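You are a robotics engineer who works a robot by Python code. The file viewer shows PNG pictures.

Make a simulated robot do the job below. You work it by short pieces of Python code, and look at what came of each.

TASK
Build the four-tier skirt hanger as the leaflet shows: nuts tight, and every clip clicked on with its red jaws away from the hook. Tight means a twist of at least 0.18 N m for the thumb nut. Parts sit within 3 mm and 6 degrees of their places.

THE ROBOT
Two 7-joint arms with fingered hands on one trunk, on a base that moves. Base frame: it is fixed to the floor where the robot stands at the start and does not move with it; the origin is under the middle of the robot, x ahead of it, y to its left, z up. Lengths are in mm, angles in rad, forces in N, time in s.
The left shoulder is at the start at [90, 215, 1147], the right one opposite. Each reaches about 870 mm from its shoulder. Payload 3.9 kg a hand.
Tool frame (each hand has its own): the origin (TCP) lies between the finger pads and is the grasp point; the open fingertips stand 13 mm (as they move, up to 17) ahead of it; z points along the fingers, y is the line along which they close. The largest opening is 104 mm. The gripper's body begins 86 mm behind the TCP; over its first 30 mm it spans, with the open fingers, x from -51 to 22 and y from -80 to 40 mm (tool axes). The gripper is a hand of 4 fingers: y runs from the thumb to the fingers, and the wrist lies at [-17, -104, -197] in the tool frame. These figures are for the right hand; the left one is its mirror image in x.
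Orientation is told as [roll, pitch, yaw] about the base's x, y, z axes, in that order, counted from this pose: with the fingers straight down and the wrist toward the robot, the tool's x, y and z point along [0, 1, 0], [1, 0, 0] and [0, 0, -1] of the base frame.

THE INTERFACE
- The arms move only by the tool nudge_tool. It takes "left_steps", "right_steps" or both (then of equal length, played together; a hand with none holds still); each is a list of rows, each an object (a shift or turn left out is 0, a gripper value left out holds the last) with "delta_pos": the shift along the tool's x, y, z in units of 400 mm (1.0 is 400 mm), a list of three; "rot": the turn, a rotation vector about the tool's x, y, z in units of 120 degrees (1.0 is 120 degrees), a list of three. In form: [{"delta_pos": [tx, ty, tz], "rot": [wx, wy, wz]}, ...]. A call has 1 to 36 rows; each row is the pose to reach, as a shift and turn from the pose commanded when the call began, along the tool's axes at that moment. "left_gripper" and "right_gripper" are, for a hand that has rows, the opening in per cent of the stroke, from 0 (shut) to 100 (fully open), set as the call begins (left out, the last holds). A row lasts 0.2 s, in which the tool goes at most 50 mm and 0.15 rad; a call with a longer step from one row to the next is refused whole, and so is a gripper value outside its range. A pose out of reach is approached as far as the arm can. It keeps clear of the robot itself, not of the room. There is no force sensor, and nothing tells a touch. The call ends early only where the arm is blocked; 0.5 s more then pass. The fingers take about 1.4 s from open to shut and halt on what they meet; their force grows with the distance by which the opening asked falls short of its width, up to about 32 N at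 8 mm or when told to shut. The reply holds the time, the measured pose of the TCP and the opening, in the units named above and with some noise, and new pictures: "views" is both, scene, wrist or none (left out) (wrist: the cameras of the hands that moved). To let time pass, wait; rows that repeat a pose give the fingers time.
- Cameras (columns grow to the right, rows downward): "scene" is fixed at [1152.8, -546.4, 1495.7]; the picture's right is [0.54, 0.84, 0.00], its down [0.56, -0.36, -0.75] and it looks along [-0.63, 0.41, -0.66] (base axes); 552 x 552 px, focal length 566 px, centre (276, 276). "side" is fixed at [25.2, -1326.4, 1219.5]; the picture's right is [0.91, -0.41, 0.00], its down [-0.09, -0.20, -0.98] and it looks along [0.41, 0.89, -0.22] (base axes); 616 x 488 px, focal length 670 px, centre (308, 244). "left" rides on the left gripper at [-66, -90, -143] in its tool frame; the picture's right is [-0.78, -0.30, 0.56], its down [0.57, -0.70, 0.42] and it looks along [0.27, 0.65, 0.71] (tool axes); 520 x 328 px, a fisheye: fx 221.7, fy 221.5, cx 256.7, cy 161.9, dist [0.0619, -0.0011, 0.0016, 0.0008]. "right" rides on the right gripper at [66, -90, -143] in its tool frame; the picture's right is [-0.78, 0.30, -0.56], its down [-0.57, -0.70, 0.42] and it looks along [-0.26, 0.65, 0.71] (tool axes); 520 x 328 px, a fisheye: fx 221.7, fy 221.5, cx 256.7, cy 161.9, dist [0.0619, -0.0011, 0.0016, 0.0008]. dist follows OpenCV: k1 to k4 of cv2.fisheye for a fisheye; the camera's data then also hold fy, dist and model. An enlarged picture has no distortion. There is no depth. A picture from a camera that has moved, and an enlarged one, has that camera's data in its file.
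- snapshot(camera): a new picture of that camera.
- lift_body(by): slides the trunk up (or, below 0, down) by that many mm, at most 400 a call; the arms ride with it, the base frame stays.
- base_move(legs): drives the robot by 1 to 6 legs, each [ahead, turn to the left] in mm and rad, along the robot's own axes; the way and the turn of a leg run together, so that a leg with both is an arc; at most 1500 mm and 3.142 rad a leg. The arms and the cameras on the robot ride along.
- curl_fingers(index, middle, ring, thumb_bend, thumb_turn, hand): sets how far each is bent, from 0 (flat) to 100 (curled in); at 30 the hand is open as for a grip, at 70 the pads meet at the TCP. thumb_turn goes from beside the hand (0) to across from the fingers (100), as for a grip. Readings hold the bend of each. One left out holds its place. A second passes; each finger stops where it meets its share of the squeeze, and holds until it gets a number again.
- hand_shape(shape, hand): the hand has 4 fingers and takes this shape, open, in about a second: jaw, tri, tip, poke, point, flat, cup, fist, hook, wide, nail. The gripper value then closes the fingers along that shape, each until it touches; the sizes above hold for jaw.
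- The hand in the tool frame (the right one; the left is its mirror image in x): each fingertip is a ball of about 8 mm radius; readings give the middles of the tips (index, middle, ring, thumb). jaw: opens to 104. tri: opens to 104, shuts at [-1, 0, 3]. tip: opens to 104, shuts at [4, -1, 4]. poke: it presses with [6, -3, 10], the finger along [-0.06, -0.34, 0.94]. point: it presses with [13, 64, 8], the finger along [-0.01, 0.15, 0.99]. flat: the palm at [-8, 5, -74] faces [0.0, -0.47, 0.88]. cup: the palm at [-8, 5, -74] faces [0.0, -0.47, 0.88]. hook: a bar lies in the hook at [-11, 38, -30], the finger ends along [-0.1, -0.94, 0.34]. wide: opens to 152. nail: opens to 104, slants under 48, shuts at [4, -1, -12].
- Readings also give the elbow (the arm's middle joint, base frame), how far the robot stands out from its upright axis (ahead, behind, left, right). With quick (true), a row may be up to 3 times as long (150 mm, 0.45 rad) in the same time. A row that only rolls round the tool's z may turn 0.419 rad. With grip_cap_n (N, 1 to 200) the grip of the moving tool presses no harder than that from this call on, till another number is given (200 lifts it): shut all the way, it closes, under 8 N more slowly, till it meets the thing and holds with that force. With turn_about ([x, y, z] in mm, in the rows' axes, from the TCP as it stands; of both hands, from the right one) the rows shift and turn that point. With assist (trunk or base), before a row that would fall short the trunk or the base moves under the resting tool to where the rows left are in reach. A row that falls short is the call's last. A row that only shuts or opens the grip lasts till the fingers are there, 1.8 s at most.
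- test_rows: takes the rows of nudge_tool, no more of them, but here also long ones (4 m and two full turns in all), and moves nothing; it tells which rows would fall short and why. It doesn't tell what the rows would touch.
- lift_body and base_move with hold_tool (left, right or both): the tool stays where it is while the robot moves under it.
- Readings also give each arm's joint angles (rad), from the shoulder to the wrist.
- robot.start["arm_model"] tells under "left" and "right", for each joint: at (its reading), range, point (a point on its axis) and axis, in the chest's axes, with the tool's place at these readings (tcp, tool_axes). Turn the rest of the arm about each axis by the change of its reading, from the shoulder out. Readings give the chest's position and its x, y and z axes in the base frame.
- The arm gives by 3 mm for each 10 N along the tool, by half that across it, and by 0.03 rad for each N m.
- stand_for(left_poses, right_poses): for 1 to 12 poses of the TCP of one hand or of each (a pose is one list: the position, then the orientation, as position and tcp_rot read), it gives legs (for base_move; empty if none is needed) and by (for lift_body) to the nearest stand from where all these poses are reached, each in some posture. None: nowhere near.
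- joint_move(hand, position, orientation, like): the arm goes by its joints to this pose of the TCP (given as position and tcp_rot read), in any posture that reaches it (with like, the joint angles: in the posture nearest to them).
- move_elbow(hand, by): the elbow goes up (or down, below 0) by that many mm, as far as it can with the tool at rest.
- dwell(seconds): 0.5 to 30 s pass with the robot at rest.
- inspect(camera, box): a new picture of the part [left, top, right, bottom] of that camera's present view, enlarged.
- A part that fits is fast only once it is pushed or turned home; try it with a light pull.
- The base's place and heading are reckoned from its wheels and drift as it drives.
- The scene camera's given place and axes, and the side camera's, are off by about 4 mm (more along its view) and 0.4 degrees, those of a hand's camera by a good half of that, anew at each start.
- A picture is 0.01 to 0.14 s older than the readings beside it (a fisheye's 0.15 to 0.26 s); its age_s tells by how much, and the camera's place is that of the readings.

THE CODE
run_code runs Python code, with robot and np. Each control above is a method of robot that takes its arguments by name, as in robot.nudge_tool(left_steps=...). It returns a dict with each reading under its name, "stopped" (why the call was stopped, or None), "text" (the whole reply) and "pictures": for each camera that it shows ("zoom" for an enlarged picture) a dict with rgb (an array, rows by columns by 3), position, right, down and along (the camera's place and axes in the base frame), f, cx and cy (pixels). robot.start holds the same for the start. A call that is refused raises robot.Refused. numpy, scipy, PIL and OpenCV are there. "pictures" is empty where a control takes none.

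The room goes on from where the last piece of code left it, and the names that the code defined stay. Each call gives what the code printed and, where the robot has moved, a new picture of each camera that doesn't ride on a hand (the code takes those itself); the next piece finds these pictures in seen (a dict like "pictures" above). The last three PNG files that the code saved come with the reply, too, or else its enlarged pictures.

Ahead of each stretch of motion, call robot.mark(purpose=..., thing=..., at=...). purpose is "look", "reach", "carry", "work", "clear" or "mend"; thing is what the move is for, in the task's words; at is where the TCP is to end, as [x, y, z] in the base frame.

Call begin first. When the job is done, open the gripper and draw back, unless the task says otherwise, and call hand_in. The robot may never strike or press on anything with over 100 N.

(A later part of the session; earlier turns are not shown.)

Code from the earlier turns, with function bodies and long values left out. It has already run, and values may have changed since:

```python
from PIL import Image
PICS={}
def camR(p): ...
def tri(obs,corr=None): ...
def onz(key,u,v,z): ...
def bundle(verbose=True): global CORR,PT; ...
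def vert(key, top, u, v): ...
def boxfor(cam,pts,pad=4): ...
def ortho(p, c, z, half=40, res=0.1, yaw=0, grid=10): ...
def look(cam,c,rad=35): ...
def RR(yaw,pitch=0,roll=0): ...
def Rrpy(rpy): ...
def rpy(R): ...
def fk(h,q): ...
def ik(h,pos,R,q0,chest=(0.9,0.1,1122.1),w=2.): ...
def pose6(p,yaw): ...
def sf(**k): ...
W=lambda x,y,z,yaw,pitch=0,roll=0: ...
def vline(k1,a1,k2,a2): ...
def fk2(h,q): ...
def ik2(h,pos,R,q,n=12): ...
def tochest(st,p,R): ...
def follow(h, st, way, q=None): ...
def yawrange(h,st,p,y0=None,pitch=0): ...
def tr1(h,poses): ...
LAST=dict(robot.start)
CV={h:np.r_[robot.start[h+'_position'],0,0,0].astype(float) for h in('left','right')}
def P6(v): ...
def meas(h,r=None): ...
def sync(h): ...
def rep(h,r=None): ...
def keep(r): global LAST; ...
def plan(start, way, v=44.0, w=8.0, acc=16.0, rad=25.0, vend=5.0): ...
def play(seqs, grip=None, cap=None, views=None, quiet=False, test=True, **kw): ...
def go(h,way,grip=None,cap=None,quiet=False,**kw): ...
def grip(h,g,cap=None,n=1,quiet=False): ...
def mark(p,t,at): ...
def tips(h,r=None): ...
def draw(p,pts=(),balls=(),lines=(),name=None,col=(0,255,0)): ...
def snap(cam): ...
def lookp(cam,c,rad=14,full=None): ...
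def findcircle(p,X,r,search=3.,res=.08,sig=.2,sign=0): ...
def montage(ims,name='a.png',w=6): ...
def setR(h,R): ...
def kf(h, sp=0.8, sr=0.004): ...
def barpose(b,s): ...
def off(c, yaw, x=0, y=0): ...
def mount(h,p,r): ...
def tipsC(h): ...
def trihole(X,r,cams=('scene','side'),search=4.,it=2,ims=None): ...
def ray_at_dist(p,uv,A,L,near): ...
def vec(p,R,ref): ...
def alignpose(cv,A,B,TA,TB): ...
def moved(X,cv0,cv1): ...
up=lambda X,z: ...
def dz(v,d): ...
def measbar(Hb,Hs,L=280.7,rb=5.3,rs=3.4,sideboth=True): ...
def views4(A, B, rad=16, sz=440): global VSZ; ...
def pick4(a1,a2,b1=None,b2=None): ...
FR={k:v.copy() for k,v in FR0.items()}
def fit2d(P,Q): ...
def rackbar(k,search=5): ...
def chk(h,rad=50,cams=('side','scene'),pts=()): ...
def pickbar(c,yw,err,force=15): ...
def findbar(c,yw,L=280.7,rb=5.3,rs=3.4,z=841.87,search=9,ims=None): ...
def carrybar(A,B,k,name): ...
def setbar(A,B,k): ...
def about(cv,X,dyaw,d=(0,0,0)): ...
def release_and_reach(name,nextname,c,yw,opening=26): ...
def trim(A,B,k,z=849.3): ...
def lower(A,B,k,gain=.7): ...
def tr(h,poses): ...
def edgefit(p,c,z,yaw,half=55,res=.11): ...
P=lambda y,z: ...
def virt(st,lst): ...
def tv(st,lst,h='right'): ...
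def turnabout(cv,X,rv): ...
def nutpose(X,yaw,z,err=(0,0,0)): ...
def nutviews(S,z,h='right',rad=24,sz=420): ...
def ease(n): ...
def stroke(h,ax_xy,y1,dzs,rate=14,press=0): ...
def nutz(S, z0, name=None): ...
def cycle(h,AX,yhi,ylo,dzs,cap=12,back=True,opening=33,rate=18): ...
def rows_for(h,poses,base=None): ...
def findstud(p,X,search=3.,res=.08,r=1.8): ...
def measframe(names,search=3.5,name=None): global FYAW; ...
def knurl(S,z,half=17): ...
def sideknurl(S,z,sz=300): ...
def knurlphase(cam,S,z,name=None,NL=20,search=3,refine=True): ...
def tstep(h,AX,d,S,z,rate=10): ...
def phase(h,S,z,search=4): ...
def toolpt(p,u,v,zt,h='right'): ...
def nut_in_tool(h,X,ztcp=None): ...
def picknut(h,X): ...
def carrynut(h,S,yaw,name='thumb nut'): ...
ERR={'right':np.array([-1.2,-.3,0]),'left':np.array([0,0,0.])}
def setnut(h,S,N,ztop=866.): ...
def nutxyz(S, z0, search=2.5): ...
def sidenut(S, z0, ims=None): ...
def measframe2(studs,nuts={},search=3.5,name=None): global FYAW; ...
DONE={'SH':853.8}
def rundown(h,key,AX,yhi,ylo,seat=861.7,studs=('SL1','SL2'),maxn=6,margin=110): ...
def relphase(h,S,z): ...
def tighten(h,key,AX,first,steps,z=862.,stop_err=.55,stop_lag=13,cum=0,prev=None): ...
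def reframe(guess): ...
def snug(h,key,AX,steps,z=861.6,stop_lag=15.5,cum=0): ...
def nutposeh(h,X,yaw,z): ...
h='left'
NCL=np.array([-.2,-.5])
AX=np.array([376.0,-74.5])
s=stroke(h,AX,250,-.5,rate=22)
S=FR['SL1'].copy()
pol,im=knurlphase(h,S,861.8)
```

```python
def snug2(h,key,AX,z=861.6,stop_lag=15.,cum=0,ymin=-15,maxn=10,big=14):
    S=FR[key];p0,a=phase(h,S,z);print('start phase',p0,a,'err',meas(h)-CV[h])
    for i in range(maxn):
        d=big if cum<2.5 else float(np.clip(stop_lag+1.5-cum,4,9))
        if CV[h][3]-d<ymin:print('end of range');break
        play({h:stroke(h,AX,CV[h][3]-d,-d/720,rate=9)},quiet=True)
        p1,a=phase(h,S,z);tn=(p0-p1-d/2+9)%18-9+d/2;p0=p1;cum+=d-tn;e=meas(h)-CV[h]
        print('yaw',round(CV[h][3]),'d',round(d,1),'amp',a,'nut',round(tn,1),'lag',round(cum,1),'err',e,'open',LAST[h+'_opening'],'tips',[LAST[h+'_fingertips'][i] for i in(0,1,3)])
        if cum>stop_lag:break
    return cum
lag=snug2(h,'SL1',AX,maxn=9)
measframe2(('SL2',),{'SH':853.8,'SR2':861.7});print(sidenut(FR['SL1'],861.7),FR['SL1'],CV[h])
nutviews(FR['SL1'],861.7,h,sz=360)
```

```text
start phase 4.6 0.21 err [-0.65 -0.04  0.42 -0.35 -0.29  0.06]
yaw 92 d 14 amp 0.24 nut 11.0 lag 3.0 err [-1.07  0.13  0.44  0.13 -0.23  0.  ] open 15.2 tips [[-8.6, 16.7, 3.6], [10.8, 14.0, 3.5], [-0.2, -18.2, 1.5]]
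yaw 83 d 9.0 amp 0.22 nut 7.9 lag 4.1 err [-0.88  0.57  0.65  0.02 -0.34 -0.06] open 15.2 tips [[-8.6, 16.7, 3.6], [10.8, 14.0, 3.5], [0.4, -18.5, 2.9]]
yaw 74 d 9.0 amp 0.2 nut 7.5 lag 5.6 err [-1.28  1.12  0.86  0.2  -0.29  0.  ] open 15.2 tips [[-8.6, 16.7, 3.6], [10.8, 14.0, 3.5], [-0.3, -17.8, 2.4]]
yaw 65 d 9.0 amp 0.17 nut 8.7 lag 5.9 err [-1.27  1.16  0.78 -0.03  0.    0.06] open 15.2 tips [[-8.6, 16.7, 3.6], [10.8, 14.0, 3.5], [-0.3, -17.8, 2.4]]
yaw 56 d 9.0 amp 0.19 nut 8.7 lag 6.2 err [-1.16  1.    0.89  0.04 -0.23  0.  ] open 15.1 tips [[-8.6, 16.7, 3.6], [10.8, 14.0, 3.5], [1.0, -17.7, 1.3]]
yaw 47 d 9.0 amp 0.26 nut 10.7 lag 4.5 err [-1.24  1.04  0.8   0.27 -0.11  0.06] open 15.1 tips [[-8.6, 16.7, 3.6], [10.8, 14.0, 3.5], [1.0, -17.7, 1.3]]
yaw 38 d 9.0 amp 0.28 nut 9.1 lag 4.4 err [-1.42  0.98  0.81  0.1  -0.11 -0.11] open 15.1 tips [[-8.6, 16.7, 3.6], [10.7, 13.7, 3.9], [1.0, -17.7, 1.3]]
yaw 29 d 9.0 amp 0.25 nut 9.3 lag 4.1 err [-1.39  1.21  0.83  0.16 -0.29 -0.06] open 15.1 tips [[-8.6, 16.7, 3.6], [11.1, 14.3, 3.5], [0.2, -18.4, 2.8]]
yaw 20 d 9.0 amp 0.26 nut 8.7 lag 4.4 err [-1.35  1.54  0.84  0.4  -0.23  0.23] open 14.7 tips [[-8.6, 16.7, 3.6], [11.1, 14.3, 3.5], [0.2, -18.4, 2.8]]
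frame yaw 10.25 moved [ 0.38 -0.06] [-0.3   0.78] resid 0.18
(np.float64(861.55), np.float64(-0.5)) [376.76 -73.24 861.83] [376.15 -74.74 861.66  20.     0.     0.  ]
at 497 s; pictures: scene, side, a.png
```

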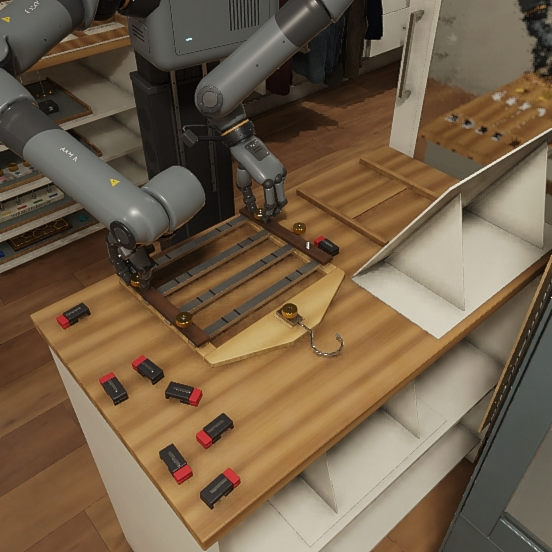

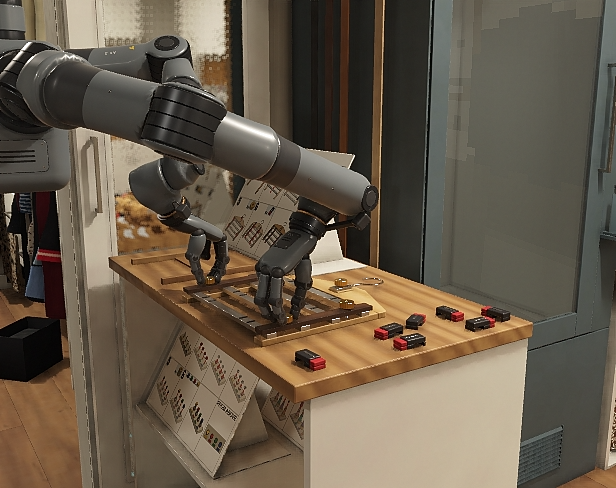

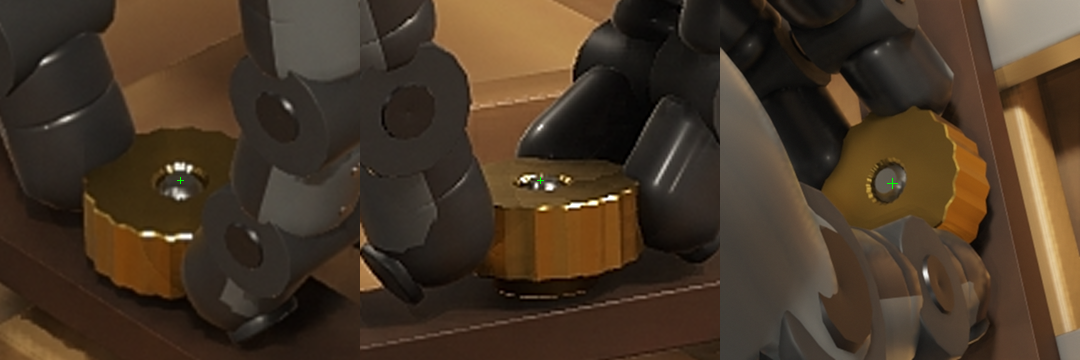

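```python
AX=np.array([376.3,-74.2])
print(tr1(h,[P6(x) for x in stroke(h,AX,-40,0)]))
lag=snug2(h,'SL1',AX,maxn=7,big=9,ymin=-36)
measframe2(('SL2',),{'SH':853.8,'SR2':861.7});print(sidenut(FR['SL1'],861.7),FR['SL1'],CV[h])
nutviews(FR['SL1'],861.7,h,sz=360);rep(h)
```

```text
every row is in reach
start phase 13.1 0.26 err [-1.35  1.54  0.84  0.4  -0.23  0.23]
yaw 11 d 9 amp 0.29 nut 5.3 lag 3.7 err [-1.27  1.71  0.75  0.34 -0.17  0.  ] open 14.8 tips [[-8.6, 16.7, 3.6], [11.1, 14.3, 3.5], [-1.2, -17.6, 3.1]]
yaw 2 d 9.0 amp 0.21 nut 10.4 lag 2.3 err [-1.19  1.66  0.76  0.35 -0.06 -0.11] open 14.8 tips [[-8.6, 16.7, 3.6], [10.9, 12.9, 2.0], [-1.2, -17.6, 3.1]]
yaw -7 d 9 amp 0.08 nut 5.1 lag 6.2 err [-1.23  1.41  0.68  0.75 -0.34 -0.06] open 14.8 tips [[-8.6, 16.7, 3.6], [10.8, 13.9, 3.2], [-1.2, -17.6, 3.1]]
yaw -16 d 9.0 amp 0.17 nut 3.8 lag 11.4 err [-1.17  1.25  0.79  0.59 -0.06 -0.11] open 15.1 tips [[-8.6, 16.7, 3.6], [10.8, 13.9, 3.2], [-2.3, -18.2, 2.8]]
yaw -21 d 5.1 amp 0.23 nut 5.7 lag 10.8 err [-0.94  1.21  0.8   0.65 -0.17  0.06] open 15.1 tips [[-8.6, 16.7, 3.6], [10.8, 13.9, 3.2], [-0.9, -18.6, 2.4]]
yaw -27 d 5.7 amp 0.25 nut 2.6 lag 13.9 err [-0.51  1.56  0.8   0.5  -0.23 -0.06] open 13.7 tips [[-8.6, 16.7, 3.6], [10.9, 12.6, 4.0], [3.0, -17.7, 1.8]]
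yaw -31 d 4.0 amp 0.25 nut 1.8 lag 16.1 err [-0.09  0.92  1.61  0.89 -0.29  0.23] open 13.9 tips [[-8.6, 16.7, 3.6], [10.9, 12.6, 4.0], [3.1, -16.8, 2.4]]
frame yaw 10.32 moved [-0.16 -0.26] [ 0.06 -0.53] resid 0.16
(np.float64(861.55), np.float64(0.5)) [376.48 -73.79 861.83] [375.79 -74.42 861.59 -30.8    0.     0.  ]
left t 503.6 meas [375.7  -73.5  863.2  -29.91  -0.29   0.23] err [-0.09  0.92  1.61  0.89 -0.29  0.23] open 13.9 stopped None
   tips [[-8.6, 16.7, 3.6], [10.9, 12.6, 4.0], [30.9, -5.2, -63.8], [3.1, -16.8, 2.4]] bend [63.0, 66.0, 100.0, 62.0, 100.0] q [1.937, 0.372, -2.014, 2.033, -2.412, 0.859, -1.117] elbow [364.5, 182.5, 1336.2] chest [1.0, -0.4, 1224.6]
at 504 s; pictures: scene, side, a.png
```

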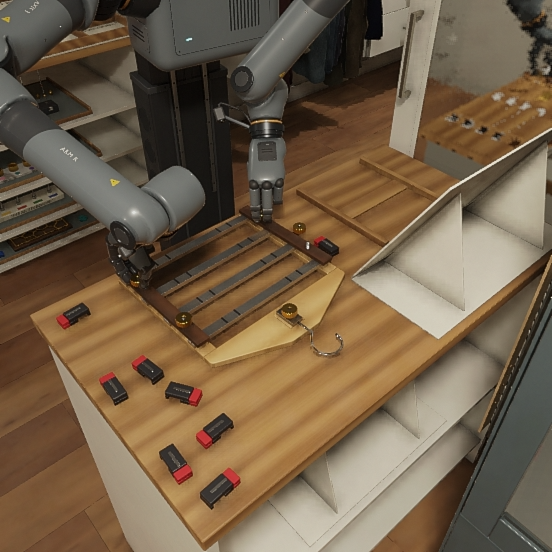

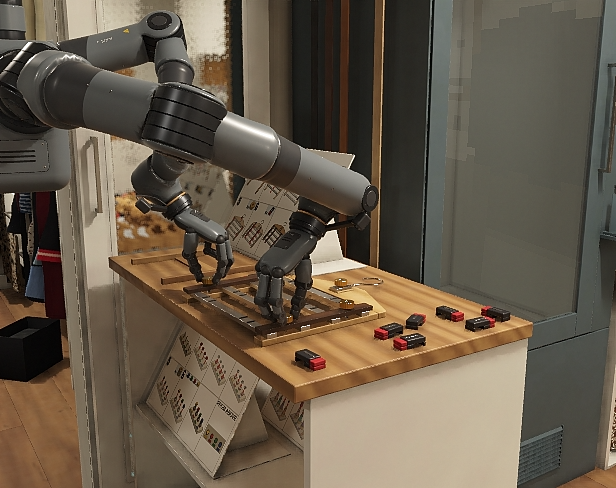

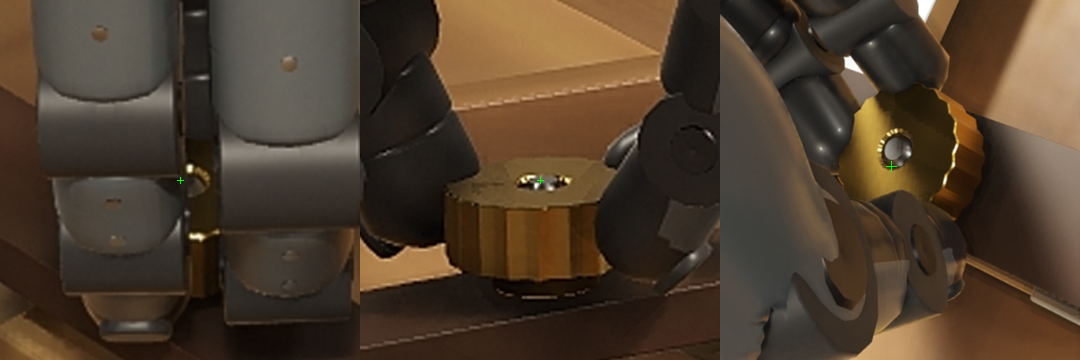

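```python
PICS['s1']=snap('scene');PICS['s2']=snap('side')
print(tri([('s1',452,187),('s2',355,153)]))
NB=np.array([427.1,-14.5,834.1]);p=lookp('scene',NB,22);Y,im=findcircle(p,NB,3.7,search=3);Y2,im2=findcircle(p,NB,12.8,search=3);print(Y,Y2)
p=look('scene',[460,-25,835],75);Image.fromarray(ortho(p,[450,-20],836,half=90,res=.22,grid=10)).save('a.png')
NB=np.r_[(Y[:2]+Y2[:2])/2,834.1]
print(tr1(h,[W(376,-74,890,-30),W(400,-40,890,60),W(420,-20,880,140),W(*NB[:2],853,200),W(*NB[:2],834,200),W(*NB[:2],890,210),W(*FR['SL2'][:2],880,240)]+[W(*FR['SL2'][:2],864,y) for y in range(240,-31,-30)]))
```

```text
(array([ 744.59,    1.8 , 1088.5 ]), array([0.5, 0.5]))
[427.14 -14.54 834.1 ] [427.76 -14.96 834.1 ]
every row is in reach
at 504 s; pictures: scene, side, a.png
```

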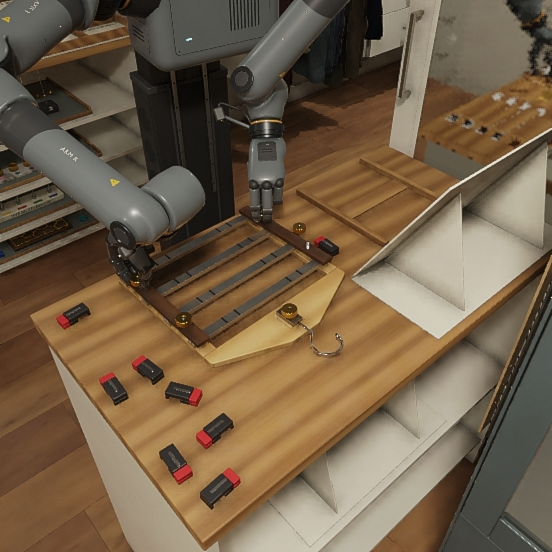

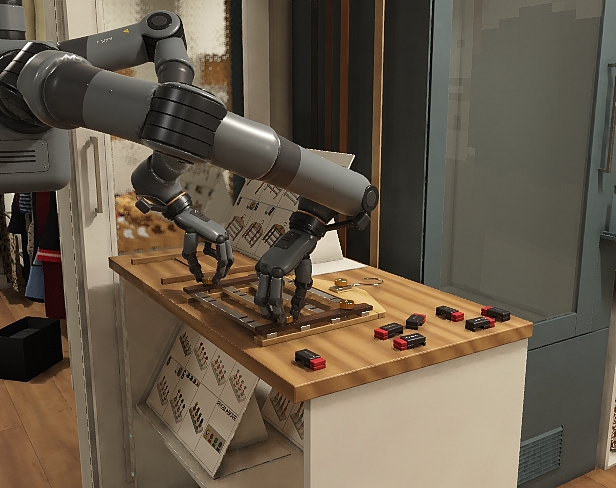

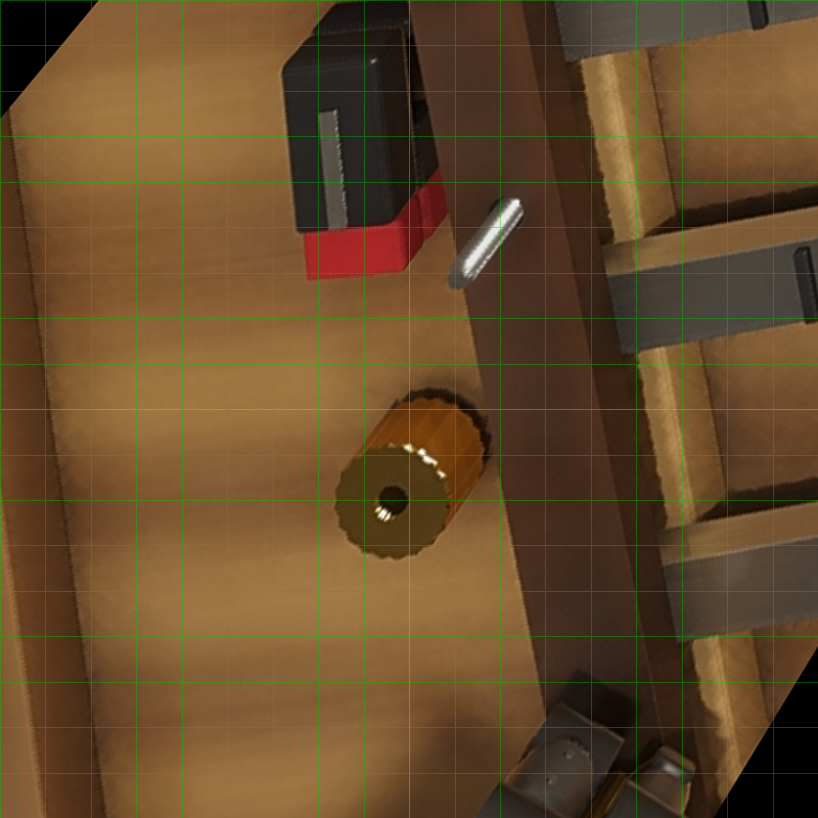

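```python
DONE['SL1']=861.6
def nutposeL(X,yaw,z): return np.r_[np.r_[off(X,yaw,-NCL[0],-NCL[1]),z]-ERR['left'],yaw,0,0]
t=nutposeL(NB,200,834.3);mark('reach','thumb nut',t)
c0=CV[h].copy()
grip(h,35,cap=12)
print('after release',sidenut(FR['SL1'],861.6))
a=dz(c0,26);b=dz(t,0);b[2]=a[2];
go(h,[(a,14),b,(dz(t,18),14)],rad=14)
print(nut_in_tool(h,NB)[0])
nutviews(NB,834.1,h,rad=40)
```

```text
left t 504.9 meas [374.4  -73.5  862.9  -30.54  -0.23   0.11] err [-1.39  0.92  1.31  0.26 -0.23  0.11] open 37.7 stopped None
   tips [[-8.3, 25.6, 4.7], [10.5, 27.1, 4.1], [30.6, -7.1, -55.0], [1.0, -26.8, 2.9]] bend [56.0, 55.0, 96.0, 55.0, 100.0] q [1.939, 0.372, -2.016, 2.033, -2.412, 0.848, -1.124] elbow [364.5, 182.5, 1336.2] chest [0.7, -0.7, 1224.6]
after release (np.float64(861.6), np.float64(0.3))
left t 512.4 meas [426.3  -13.4  852.2  200.14  -0.06  -0.11] err [-1.35  1.71 -0.1   0.14 -0.06 -0.11] open 38.1 stopped None
   tips [[-8.3, 25.6, 4.7], [10.5, 27.1, 4.1], [29.7, -7.3, -54.8], [1.0, -26.8, 2.9]] bend [56.0, 55.0, 95.0, 55.0, 100.0] q [1.286, 0.536, -1.639, 1.232, -0.977, 1.342, 1.094] elbow [365.9, 282.0, 1171.2] chest [0.8, -0.7, 1224.7]
[-0.09  3.72 18.15]
at 512 s; pictures: scene, side, a.png
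```

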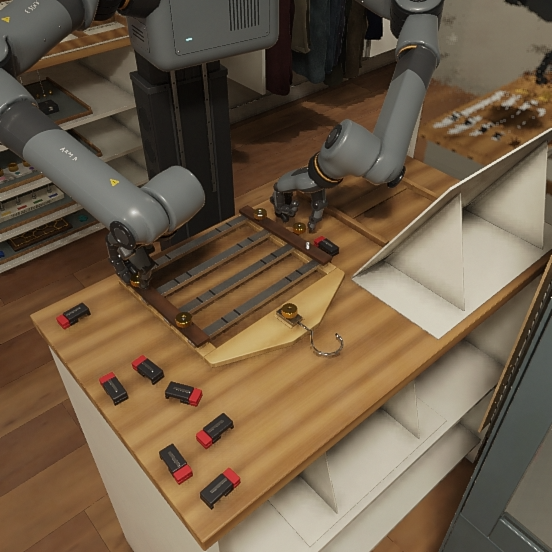

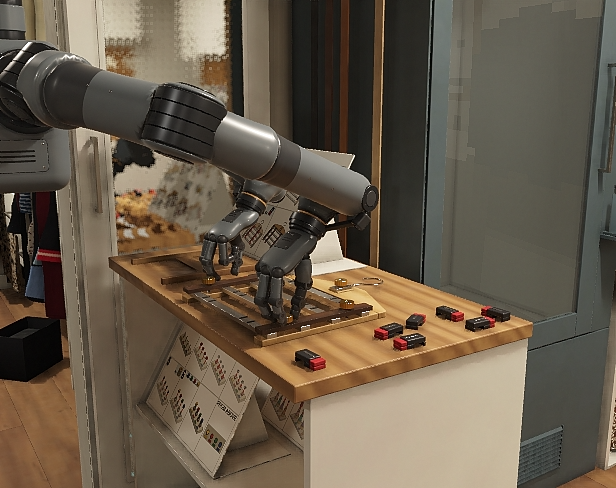

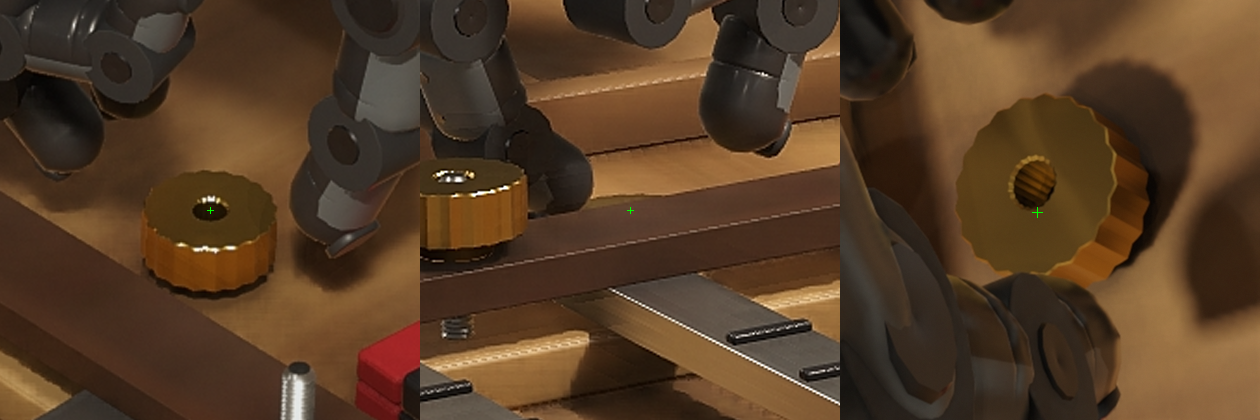

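```python
go(h,[(dz(t,9),6),(t,5)],rad=2,vend=3,quiet=True);grip(h,0,cap=12)
print(nut_in_tool(h,NB)[0])
measframe2(('SL2',),{'SH':853.8,'SR2':861.7,'SL1':861.6});S=FR['SL2'].copy();print(S)
assert 15<LAST['left_opening']<24
c0=CV[h].copy();t=nutposeL(S,225,S[2]+17.5);mark('carry','thumb nut',dz(t,-13))
a=dz(c0,0);a[2]=t[2]+10
go(h,[(dz(c0,16),8),(a,30),dz(t,12),(t,8)],rad=16)
nutviews(S,S[2]+17,h)
```

```text
left t 514.9 meas [427.4  -15.9  834.5  200.14  -0.06  -0.11] err [-0.25 -0.79  0.2   0.14 -0.06 -0.11] open 22.5 stopped None
   tips [[-8.2, 17.3, 2.8], [10.7, 16.0, 3.7], [29.7, -6.9, -56.0], [0.9, -19.2, 1.7]] bend [64.0, 64.0, 96.0, 61.0, 100.0] q [1.264, 0.513, -1.651, 1.194, -0.986, 1.33, 1.07] elbow [363.6, 274.9, 1161.7] chest [0.8, -0.7, 1224.6]
[0.58 1.59 0.3 ]
frame yaw 10.31 moved [-0.07  0.04] [-0.07  0.04] resid 0.12
[504.59 -50.7  861.79]
left t 517.5 meas [503.1  -51.7  878.4  224.9    0.23   0.06] err [-1.88 -0.5  -0.89 -0.1   0.23  0.06] open 20.6 stopped None
   tips [[-8.2, 17.3, 2.8], [11.3, 16.3, 3.1], [30.1, -5.5, -64.6], [0.0, -18.4, 2.3]] bend [64.0, 64.0, 100.0, 62.0, 100.0] q [1.309, 0.463, -1.573, 0.995, -0.867, 1.253, 1.325] elbow [369.9, 258.5, 1171.3] chest [0.9, -0.8, 1224.6]
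at 517 s; pictures: scene, side, a.png
```

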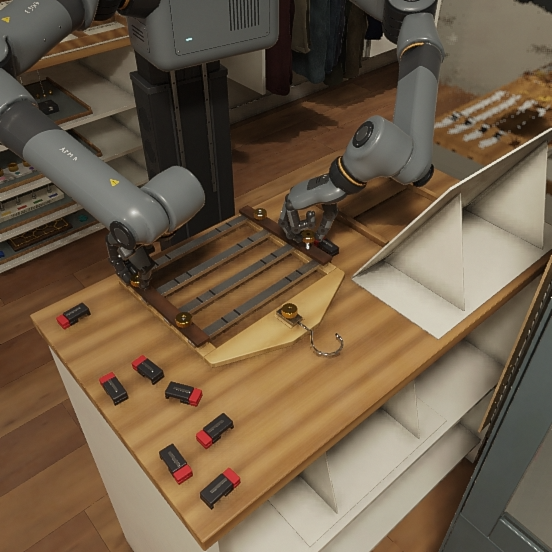

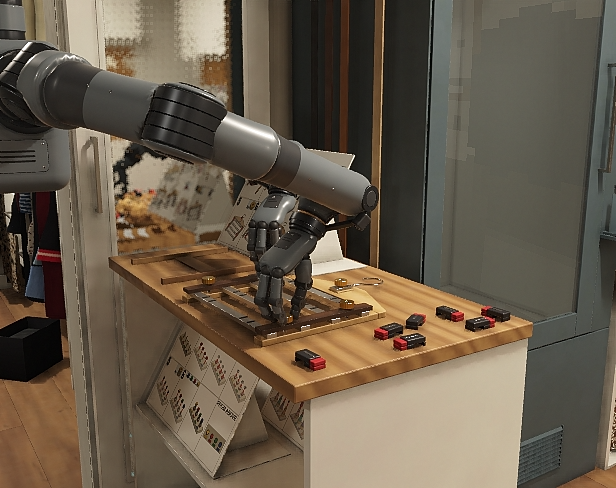

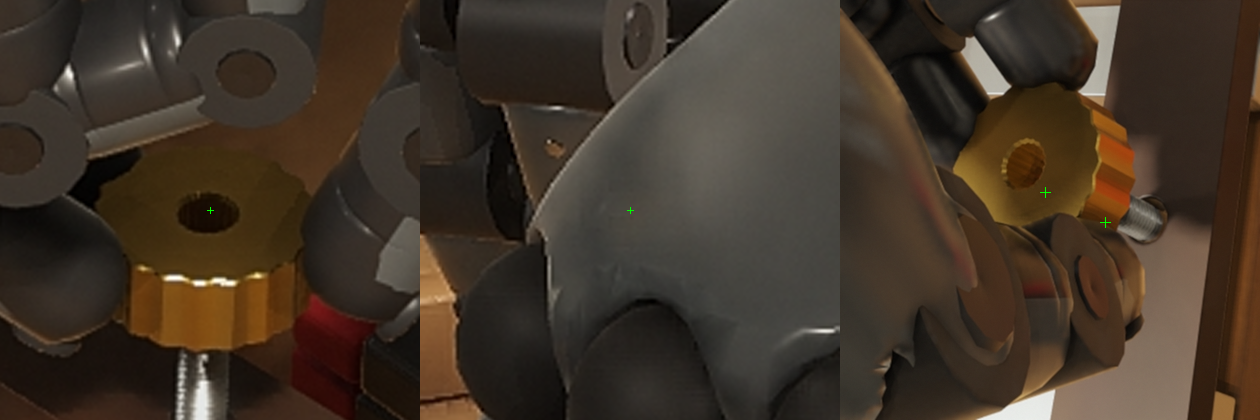

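```python
N=onz('v0scene',208,212,879.0)
setnut(h,S,N)
print(nutz(S,866))
```

```text
off [ 0.4  -0.58 17.21]
left t 519.1 meas [503.8  -50.8  866.4  224.9    0.23   0.06] err [-0.82 -0.12  0.11 -0.1   0.23  0.06] open 20.5 stopped None
   tips [[-8.2, 17.3, 2.8], [11.3, 16.3, 3.1], [30.1, -5.5, -64.6], [0.5, -18.4, 2.7]] bend [64.0, 64.0, 100.0, 62.0, 100.0] q [1.29, 0.449, -1.581, 0.976, -0.873, 1.243, 1.307] elbow [370.2, 253.8, 1161.5] chest [1.0, -0.7, 1224.6]
[(np.float64(865.76), -0.19), (np.float64(865.31), -0.31)]
at 519 s; pictures: scene, side, a.png
```

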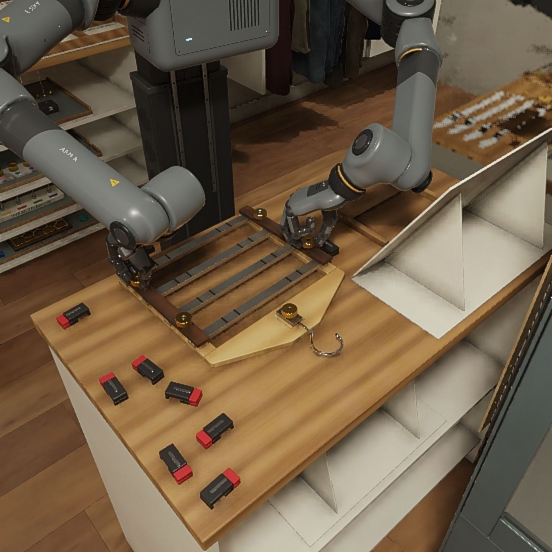

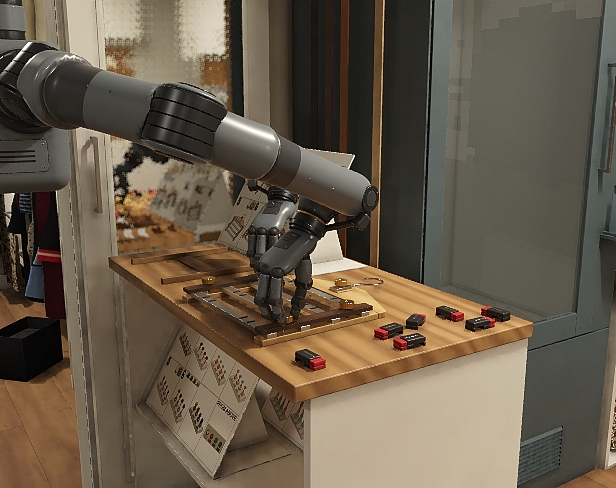

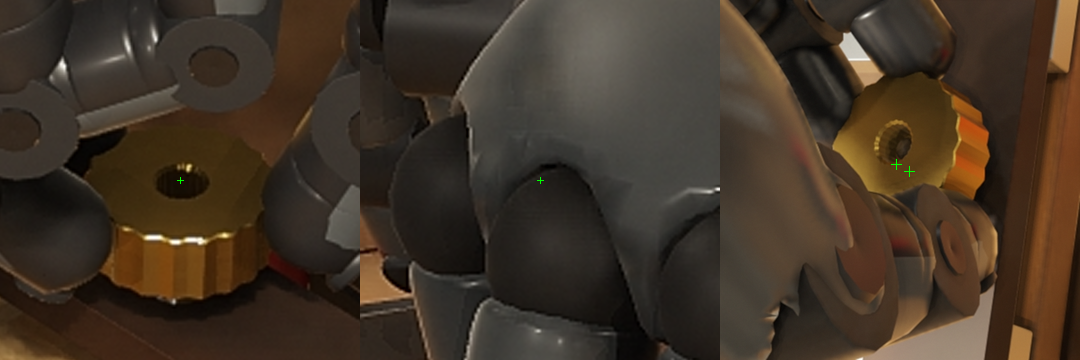

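```python
AX=off(CV[h],CV[h][3],*NCL)+[.3,0];print(AX,S)
mark('work','thumb nut',up(S,862))
play({h:stroke(h,AX,-20,-1.0,rate=16)})
play({h:[CV[h]]+stroke(h,AX,255,0,rate=22)},grip=34)
NUTS={'SH':853.8,'SR2':861.7,'SL1':861.6}
measframe2((),NUTS);z=nutz(FR['SL2'],865.);print(z,FR['SL2'])
assert 864.2<z[1][0]<865.1
for i in range(2):
    cycle(h,AX,255,-20,-.76,cap=11)
    measframe2((),NUTS);print(nutz(FR['SL2'],864.3-i*.75),FR['SL2'])
nutviews(FR['SL2'],863.6,h,sz=360)
```

```text
[505.13 -50.18] [504.59 -50.7  861.79]
left t 523.0 meas [503.8  -50.6  866.2  -19.94   0.    -0.06] err [-2.   -0.16  0.91  0.06  0.   -0.06] open 19.2 stopped None
   tips [[-8.2, 17.3, 2.8], [11.1, 14.6, 2.5], [29.7, -4.0, -63.8], [-1.4, -19.5, 2.1]] bend [64.0, 66.0, 100.0, 62.0, 100.0] q [1.909, 0.443, -2.108, 1.702, -2.18, 0.639, -1.365] elbow [369.2, 207.4, 1336.1] chest [-0.4, 0.5, 1225.9]
left t 527.3 meas [504.   -50.5  866.3  255.09   0.06  -0.11] err [-0.94  0.37  1.01  0.09  0.06 -0.11] open 35.8 stopped None
   tips [[-9.0, 25.0, 3.5], [11.0, 25.5, 4.4], [29.3, -6.3, -53.8], [-0.4, -26.7, 3.5]] bend [57.0, 56.0, 95.0, 56.0, 100.0] q [1.199, 0.628, -1.497, 1.255, -1.019, 0.888, 1.834] elbow [355.7, 311.4, 1161.2] chest [-0.6, 0.3, 1226.2]
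frame yaw 10.16 moved [0.56 0.44] [0.07 1.06] resid 0.46
[(np.float64(865.59), 0.13), (np.float64(865.18), 0.45)] [505.49 -49.94 861.79]
Traceback (most recent call last):
  File "code142", line 7, in <module>
    assert 864.2<z[1][0]<865.1
           ^^^^^^^^^^^^^^^^^^^
AssertionError
at 527 s; pictures: scene, side, 2098_zoom.png, 2099_zoom.png, 2101_zoom.png
```

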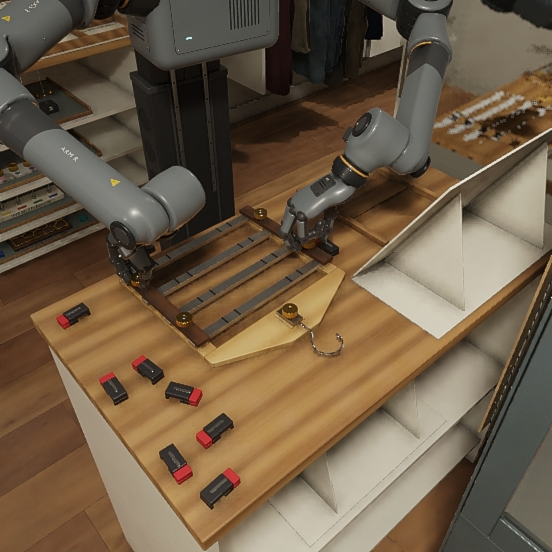

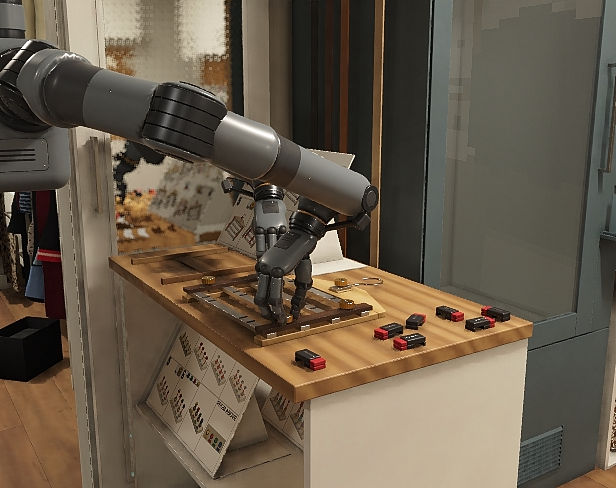

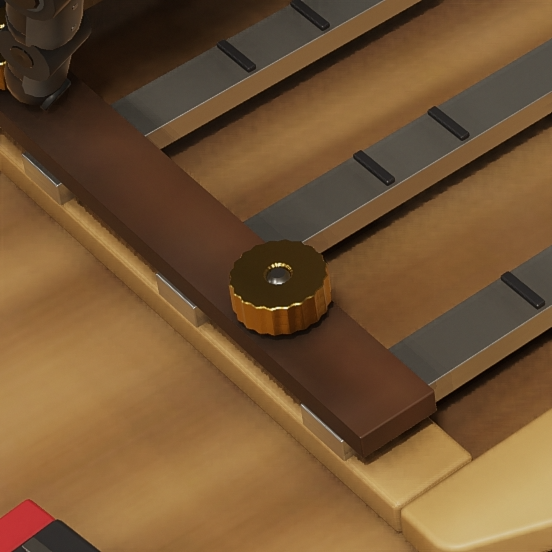

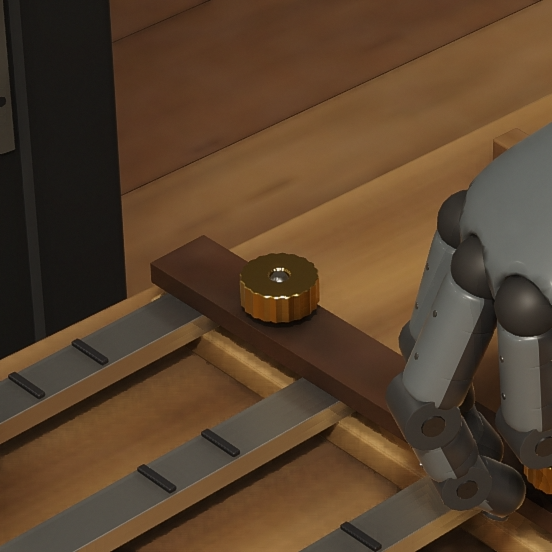

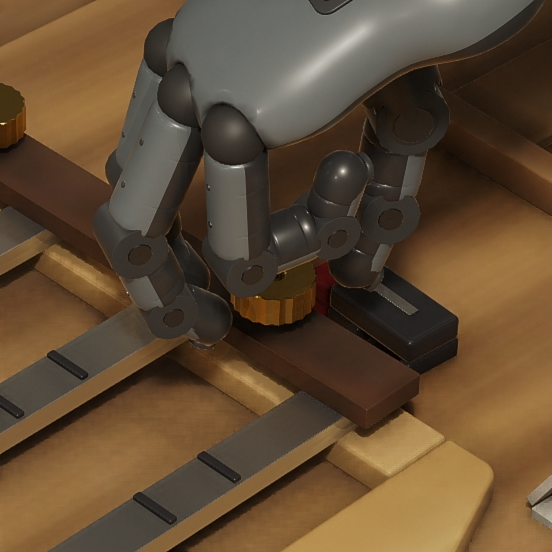

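```python
def handnut(S,z,sz=300):
    p=lookp(h,up(S,z),22);Y,im=findcircle(p,up(S,z),3.7,search=6);return ortho(p,Y,z,half=16,res=32/sz,grid=0)
ims=[handnut(FR['SL2'],865.)]
for i in range(2):
    cycle(h,AX,255,-20,-.76,cap=11)
    measframe2((),NUTS);print(nutz(FR['SL2'],864.3-i*.75),FR['SL2']);ims.append(handnut(FR['SL2'],864.3-i*.75))
montage(ims,'b.png')
nutviews(FR['SL2'],863.6,h,sz=360)
```

```text
stroke end err [-1.2   1.24  2.37 -0.05 -0.17  0.23] open 18.1 elbow [368.5, 210.8, 1332.3] q [1.908, 0.452, -2.101, 1.707, -2.187, 0.649, -1.372] t 536.7
frame yaw 10.16 moved [-0.05 -0.04] [-0.04 -0.05] resid 0.21
[(np.float64(863.98), 0.74), (np.float64(864.18), 0.16)] [505.44 -49.99 861.79]
stroke end err [ 0.   -0.76  0.43  0.06 -0.17  0.11] open 17.9 elbow [369.1, 209.7, 1332.0] q [1.897, 0.449, -2.098, 1.7, -2.19, 0.651, -1.37] t 547.1
frame yaw 10.16 moved [-0.1  -0.04] [-0.1  -0.05] resid 0.16
[(np.float64(864.89), 0.17), (np.float64(863.56), 0.08)] [505.33 -50.03 861.79]
at 547 s; pictures: scene, side, b.png, a.png
```

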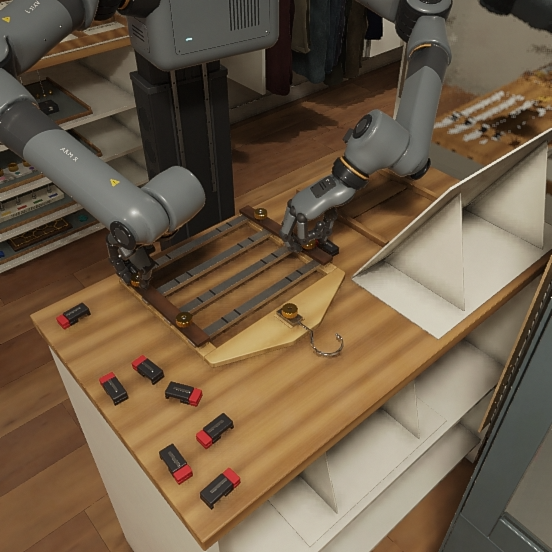

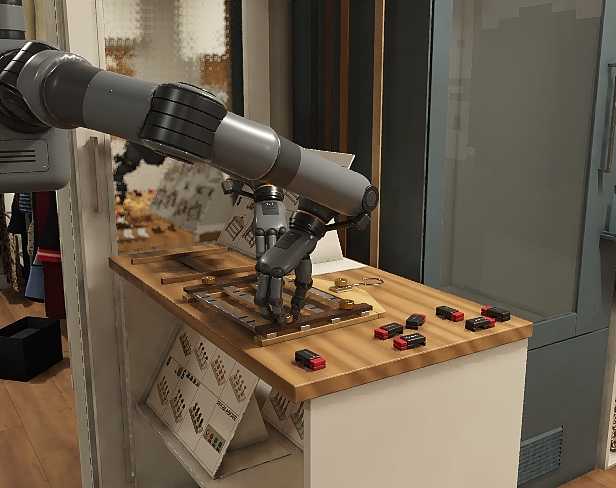

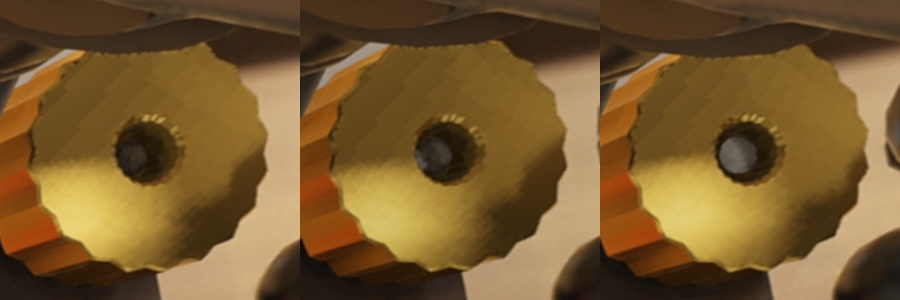

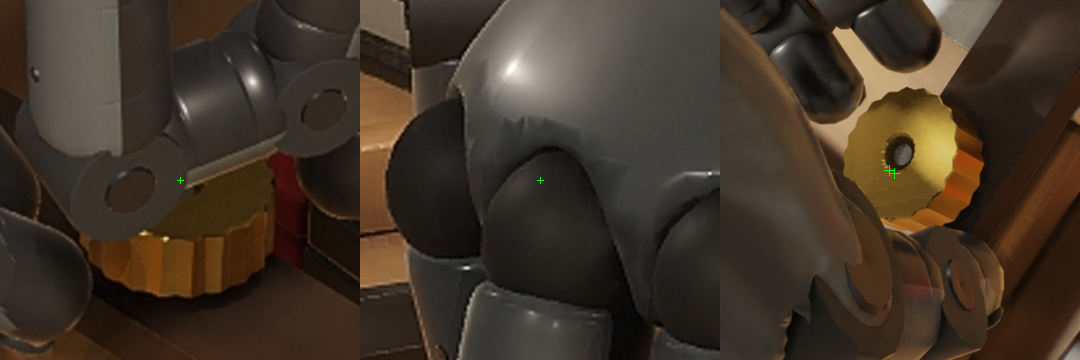

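```python
ims=[]
for i in range(2):
    cycle(h,AX,255,-20,-.76,cap=11)
    measframe2((),NUTS);print(nutz(FR['SL2'],862.8-i*.75),FR['SL2']);ims.append(handnut(FR['SL2'],862.8-i*.75))
montage(ims,'b.png')
nutviews(FR['SL2'],862.1,h,sz=360);print(CV[h])
```

```text
stroke end err [-1.1  -0.26 -0.31 -0.11  0.    0.  ] open 17.0 elbow [367.8, 207.8, 1328.8] q [1.897, 0.452, -2.098, 1.698, -2.183, 0.644, -1.381] t 557.8
frame yaw 10.1 moved [ 0.24 -0.14] [0.03 0.12] resid 0.47
[(np.float64(862.88), 0.73), (np.float64(862.93), 0.41)] [505.71 -50.04 861.79]
stroke end err [-2.    0.24  2.25 -0.28  0.11  0.17] open 16.0 elbow [371.0, 210.9, 1329.8] q [1.888, 0.452, -2.094, 1.696, -2.187, 0.649, -1.389] t 566.9
frame yaw 10.17 moved [-0.26  0.3 ] [-0.03  0.01] resid 0.4
[(np.float64(862.47), 0.16), (np.float64(862.18), 0.41)] [505.3  -49.89 861.79]
[504.94 -50.87 862.25 255.     0.     0.  ]
at 567 s; pictures: scene, side, b.png, a.png
```

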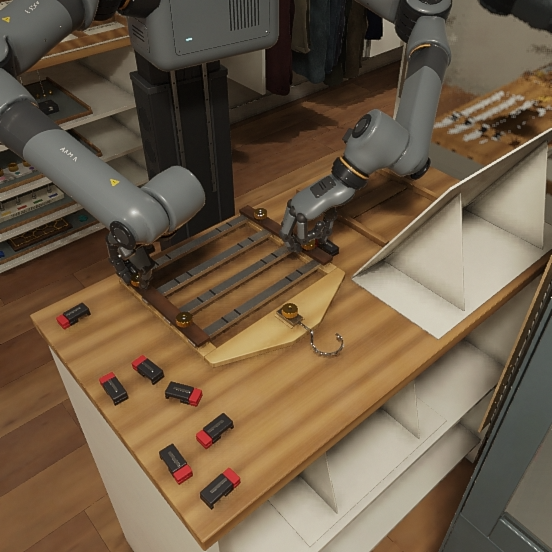

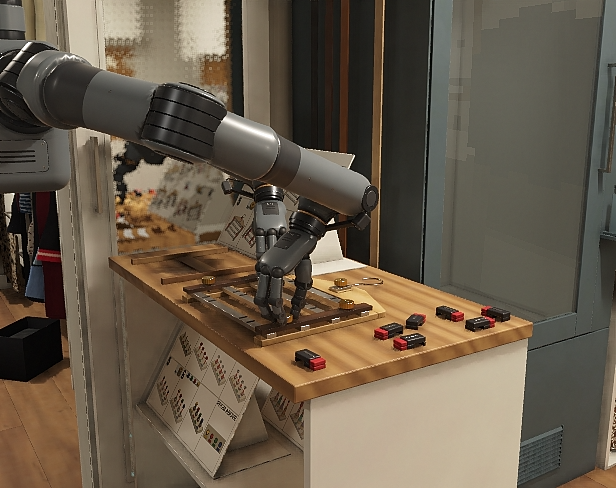

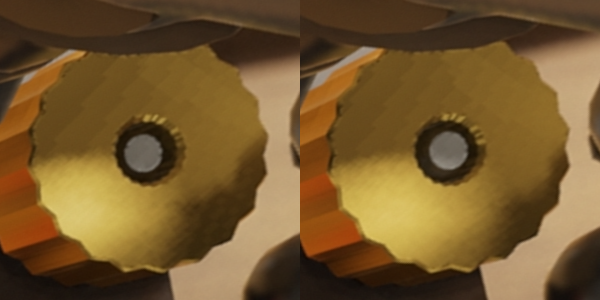

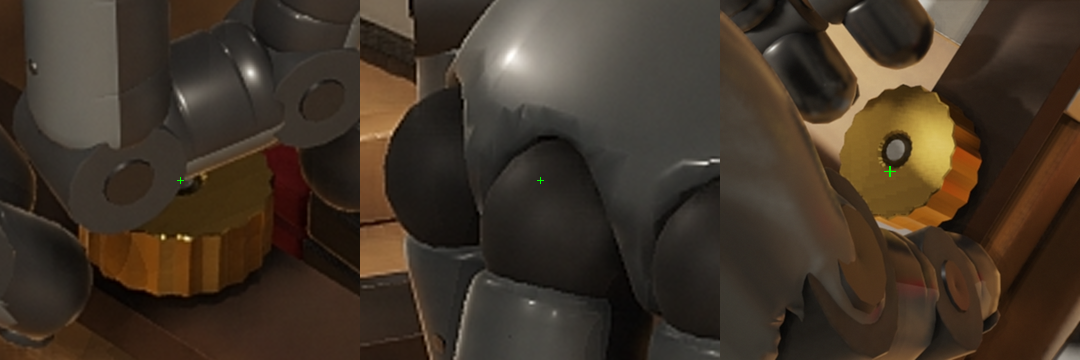

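```python
AX=np.array([505.3,-50.1]);S=FR['SL2'].copy()
grip(h,0,cap=25,quiet=True)
print(phase(h,S,862.2))
play({h:stroke(h,AX,111,-.5,rate=16)})
print(phase(h,S,861.8))
lag=snug2(h,'SL2',AX,maxn=7,big=14,ymin=-30)
measframe2((),NUTS);print(nutz(FR['SL2'],861.7),FR['SL2'],CV[h])
nutviews(FR['SL2'],861.7,h,sz=360)
```

```text
(7.6, 0.27)
left t 570.6 meas [503.4  -50.5  862.9  110.81  -0.17   0.29] err [-1.74 -1.23  1.15 -0.19 -0.17  0.29] open 13.9 stopped None
   tips [[-8.0, 16.3, 4.1], [11.2, 12.8, 3.2], [29.4, -5.3, -63.7], [-0.3, -17.7, 3.0]] bend [64.0, 66.0, 100.0, 63.0, 100.0] q [1.552, -0.012, -1.84, 0.653, -1.368, 1.78, -0.293] elbow [357.3, 109.4, 1195.1] chest [0.3, 0.3, 1224.5]
(9.6, 0.3)
start phase 9.8 0.29 err [-1.74 -1.23  1.15 -0.19 -0.17  0.29]
yaw 97 d 14 amp 0.25 nut 13.0 lag 1.0 err [-2.05 -1.15  1.07 -0.06 -0.29  0.23] open 13.9 tips [[-8.0, 16.3, 4.1], [11.2, 12.8, 3.2], [-0.3, -17.7, 3.0]]
yaw 83 d 14 amp 0.22 nut 9.8 lag 5.2 err [-2.45 -0.91  1.09 -0.04 -0.23  0.11] open 13.8 tips [[-8.0, 16.3, 4.1], [11.2, 12.8, 3.2], [-0.3, -17.7, 3.0]]
yaw 74 d 9.0 amp 0.19 nut 6.2 lag 8.0 err [-3.08 -0.66  0.4   0.03 -0.4   0.  ] open 13.8 tips [[-8.0, 16.3, 4.1], [11.2, 12.8, 3.2], [-1.1, -17.8, 2.7]]
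yaw 66 d 8.5 amp 0.22 nut 10.0 lag 6.5 err [-3.28 -0.3   0.41 -0.3   0.   -0.06] open 13.8 tips [[-8.0, 16.3, 4.1], [11.2, 12.8, 3.2], [-1.1, -17.8, 2.7]]
yaw 56 d 9.0 amp 0.23 nut 7.2 lag 8.3 err [-3.29 -0.01  0.23  0.17  0.   -0.06] open 13.9 tips [[-8.0, 16.3, 4.1], [11.4, 11.1, 2.6], [-2.3, -17.8, 2.9]]
yaw 48 d 8.2 amp 0.24 nut 7.5 lag 9.0 err [-2.87  0.28  1.74  0.46 -0.23  0.23] open 13.9 tips [[-8.0, 16.3, 4.1], [11.4, 11.1, 2.6], [-1.1, -17.6, 2.8]]
yaw 41 d 7.5 amp 0.26 nut 6.3 lag 10.2 err [-2.53  0.37  1.75  0.45 -0.11  0.06] open 13.8 tips [[-8.0, 16.3, 4.1], [11.4, 11.1, 2.6], [-1.1, -17.6, 2.8]]
frame yaw 9.92 moved [ 0.57 -0.16] [-0.23  0.84] resid 0.35
[(np.float64(861.82), 0.27), (np.float64(861.37), 0.26)] [506.4  -49.53 861.79] [506.03 -49.67 861.65  40.8    0.     0.  ]
at 577 s; pictures: scene, side, a.png
```

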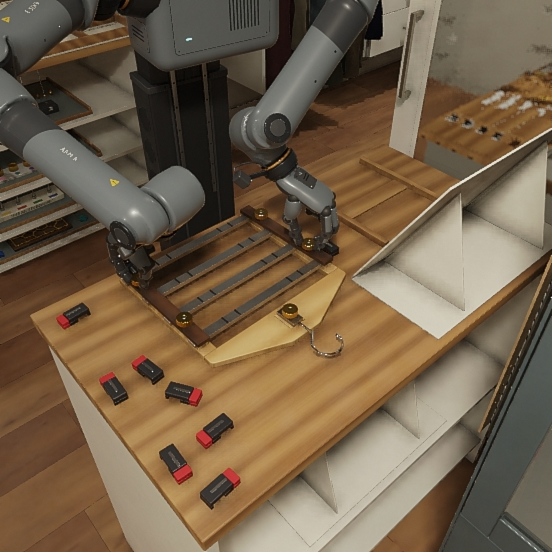

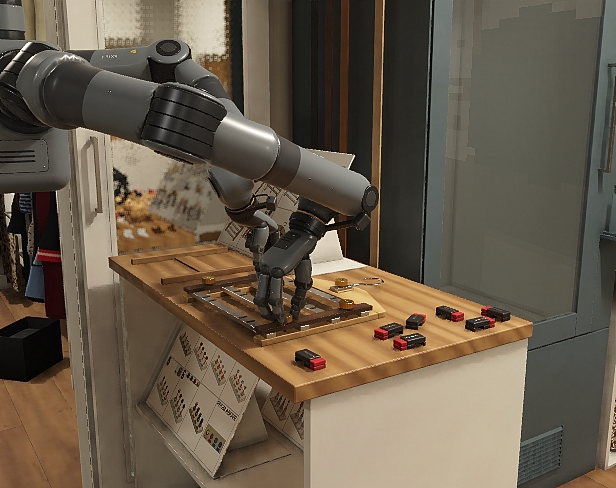

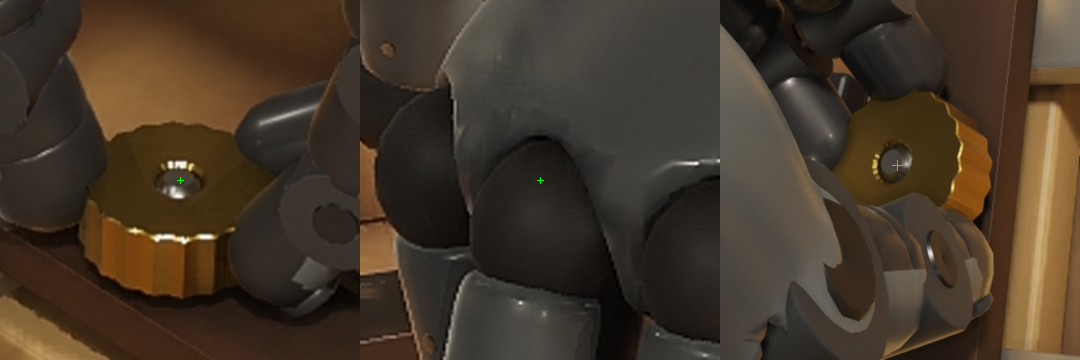

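```python
AX=np.array([505.6,-49.9])
lag=snug2(h,'SL2',AX,maxn=7,big=9,ymin=-30,cum=5)
measframe2((),NUTS);print(nutz(FR['SL2'],861.7),FR['SL2'],CV[h])
nutviews(FR['SL2'],861.7,h,sz=360)
```

```text
start phase 3.4 0.26 err [-2.53  0.37  1.75  0.45 -0.11  0.06]
yaw 32 d 9.0 amp 0.25 nut 7.9 lag 6.1 err [-2.36  0.34  0.86  0.51  0.11  0.06] open 14.0 tips [[-8.0, 16.3, 4.1], [11.4, 11.1, 2.6], [-1.1, -17.6, 2.8]]
yaw 23 d 9.0 amp 0.16 nut 5.5 lag 9.6 err [-1.88  0.41  0.77  0.4  -0.06  0.06] open 14.3 tips [[-7.7, 16.6, 4.3], [11.4, 11.1, 2.6], [-1.1, -17.6, 2.8]]
yaw 16 d 6.9 amp 0.24 nut 2.4 lag 14.1 err [-0.39  3.37  0.88  0.31  0.06  0.  ] open 12.9 tips [[-7.9, 16.0, 4.4], [10.7, 8.3, 2.3], [10.8, -9.7, -0.4]]
yaw 12 d 4.0 amp 0.23 nut -0.4 lag 18.5 err [ 1.01  5.21  2.19  0.07 -0.34  0.23] open 8.2 tips [[-8.1, 15.6, 5.4], [10.8, 5.2, 1.0], [7.7, -10.1, 1.8]]
frame yaw 9.47 moved [ 0.73 -3.16] [-0.68 -1.37] resid 0.29
[(np.float64(861.66), 0.01), (np.float64(862.22), -0.12)] [508.08 -51.78 861.79] [506.09 -49.91 861.61  11.9    0.     0.  ]
at 581 s; pictures: scene, side, a.png
```

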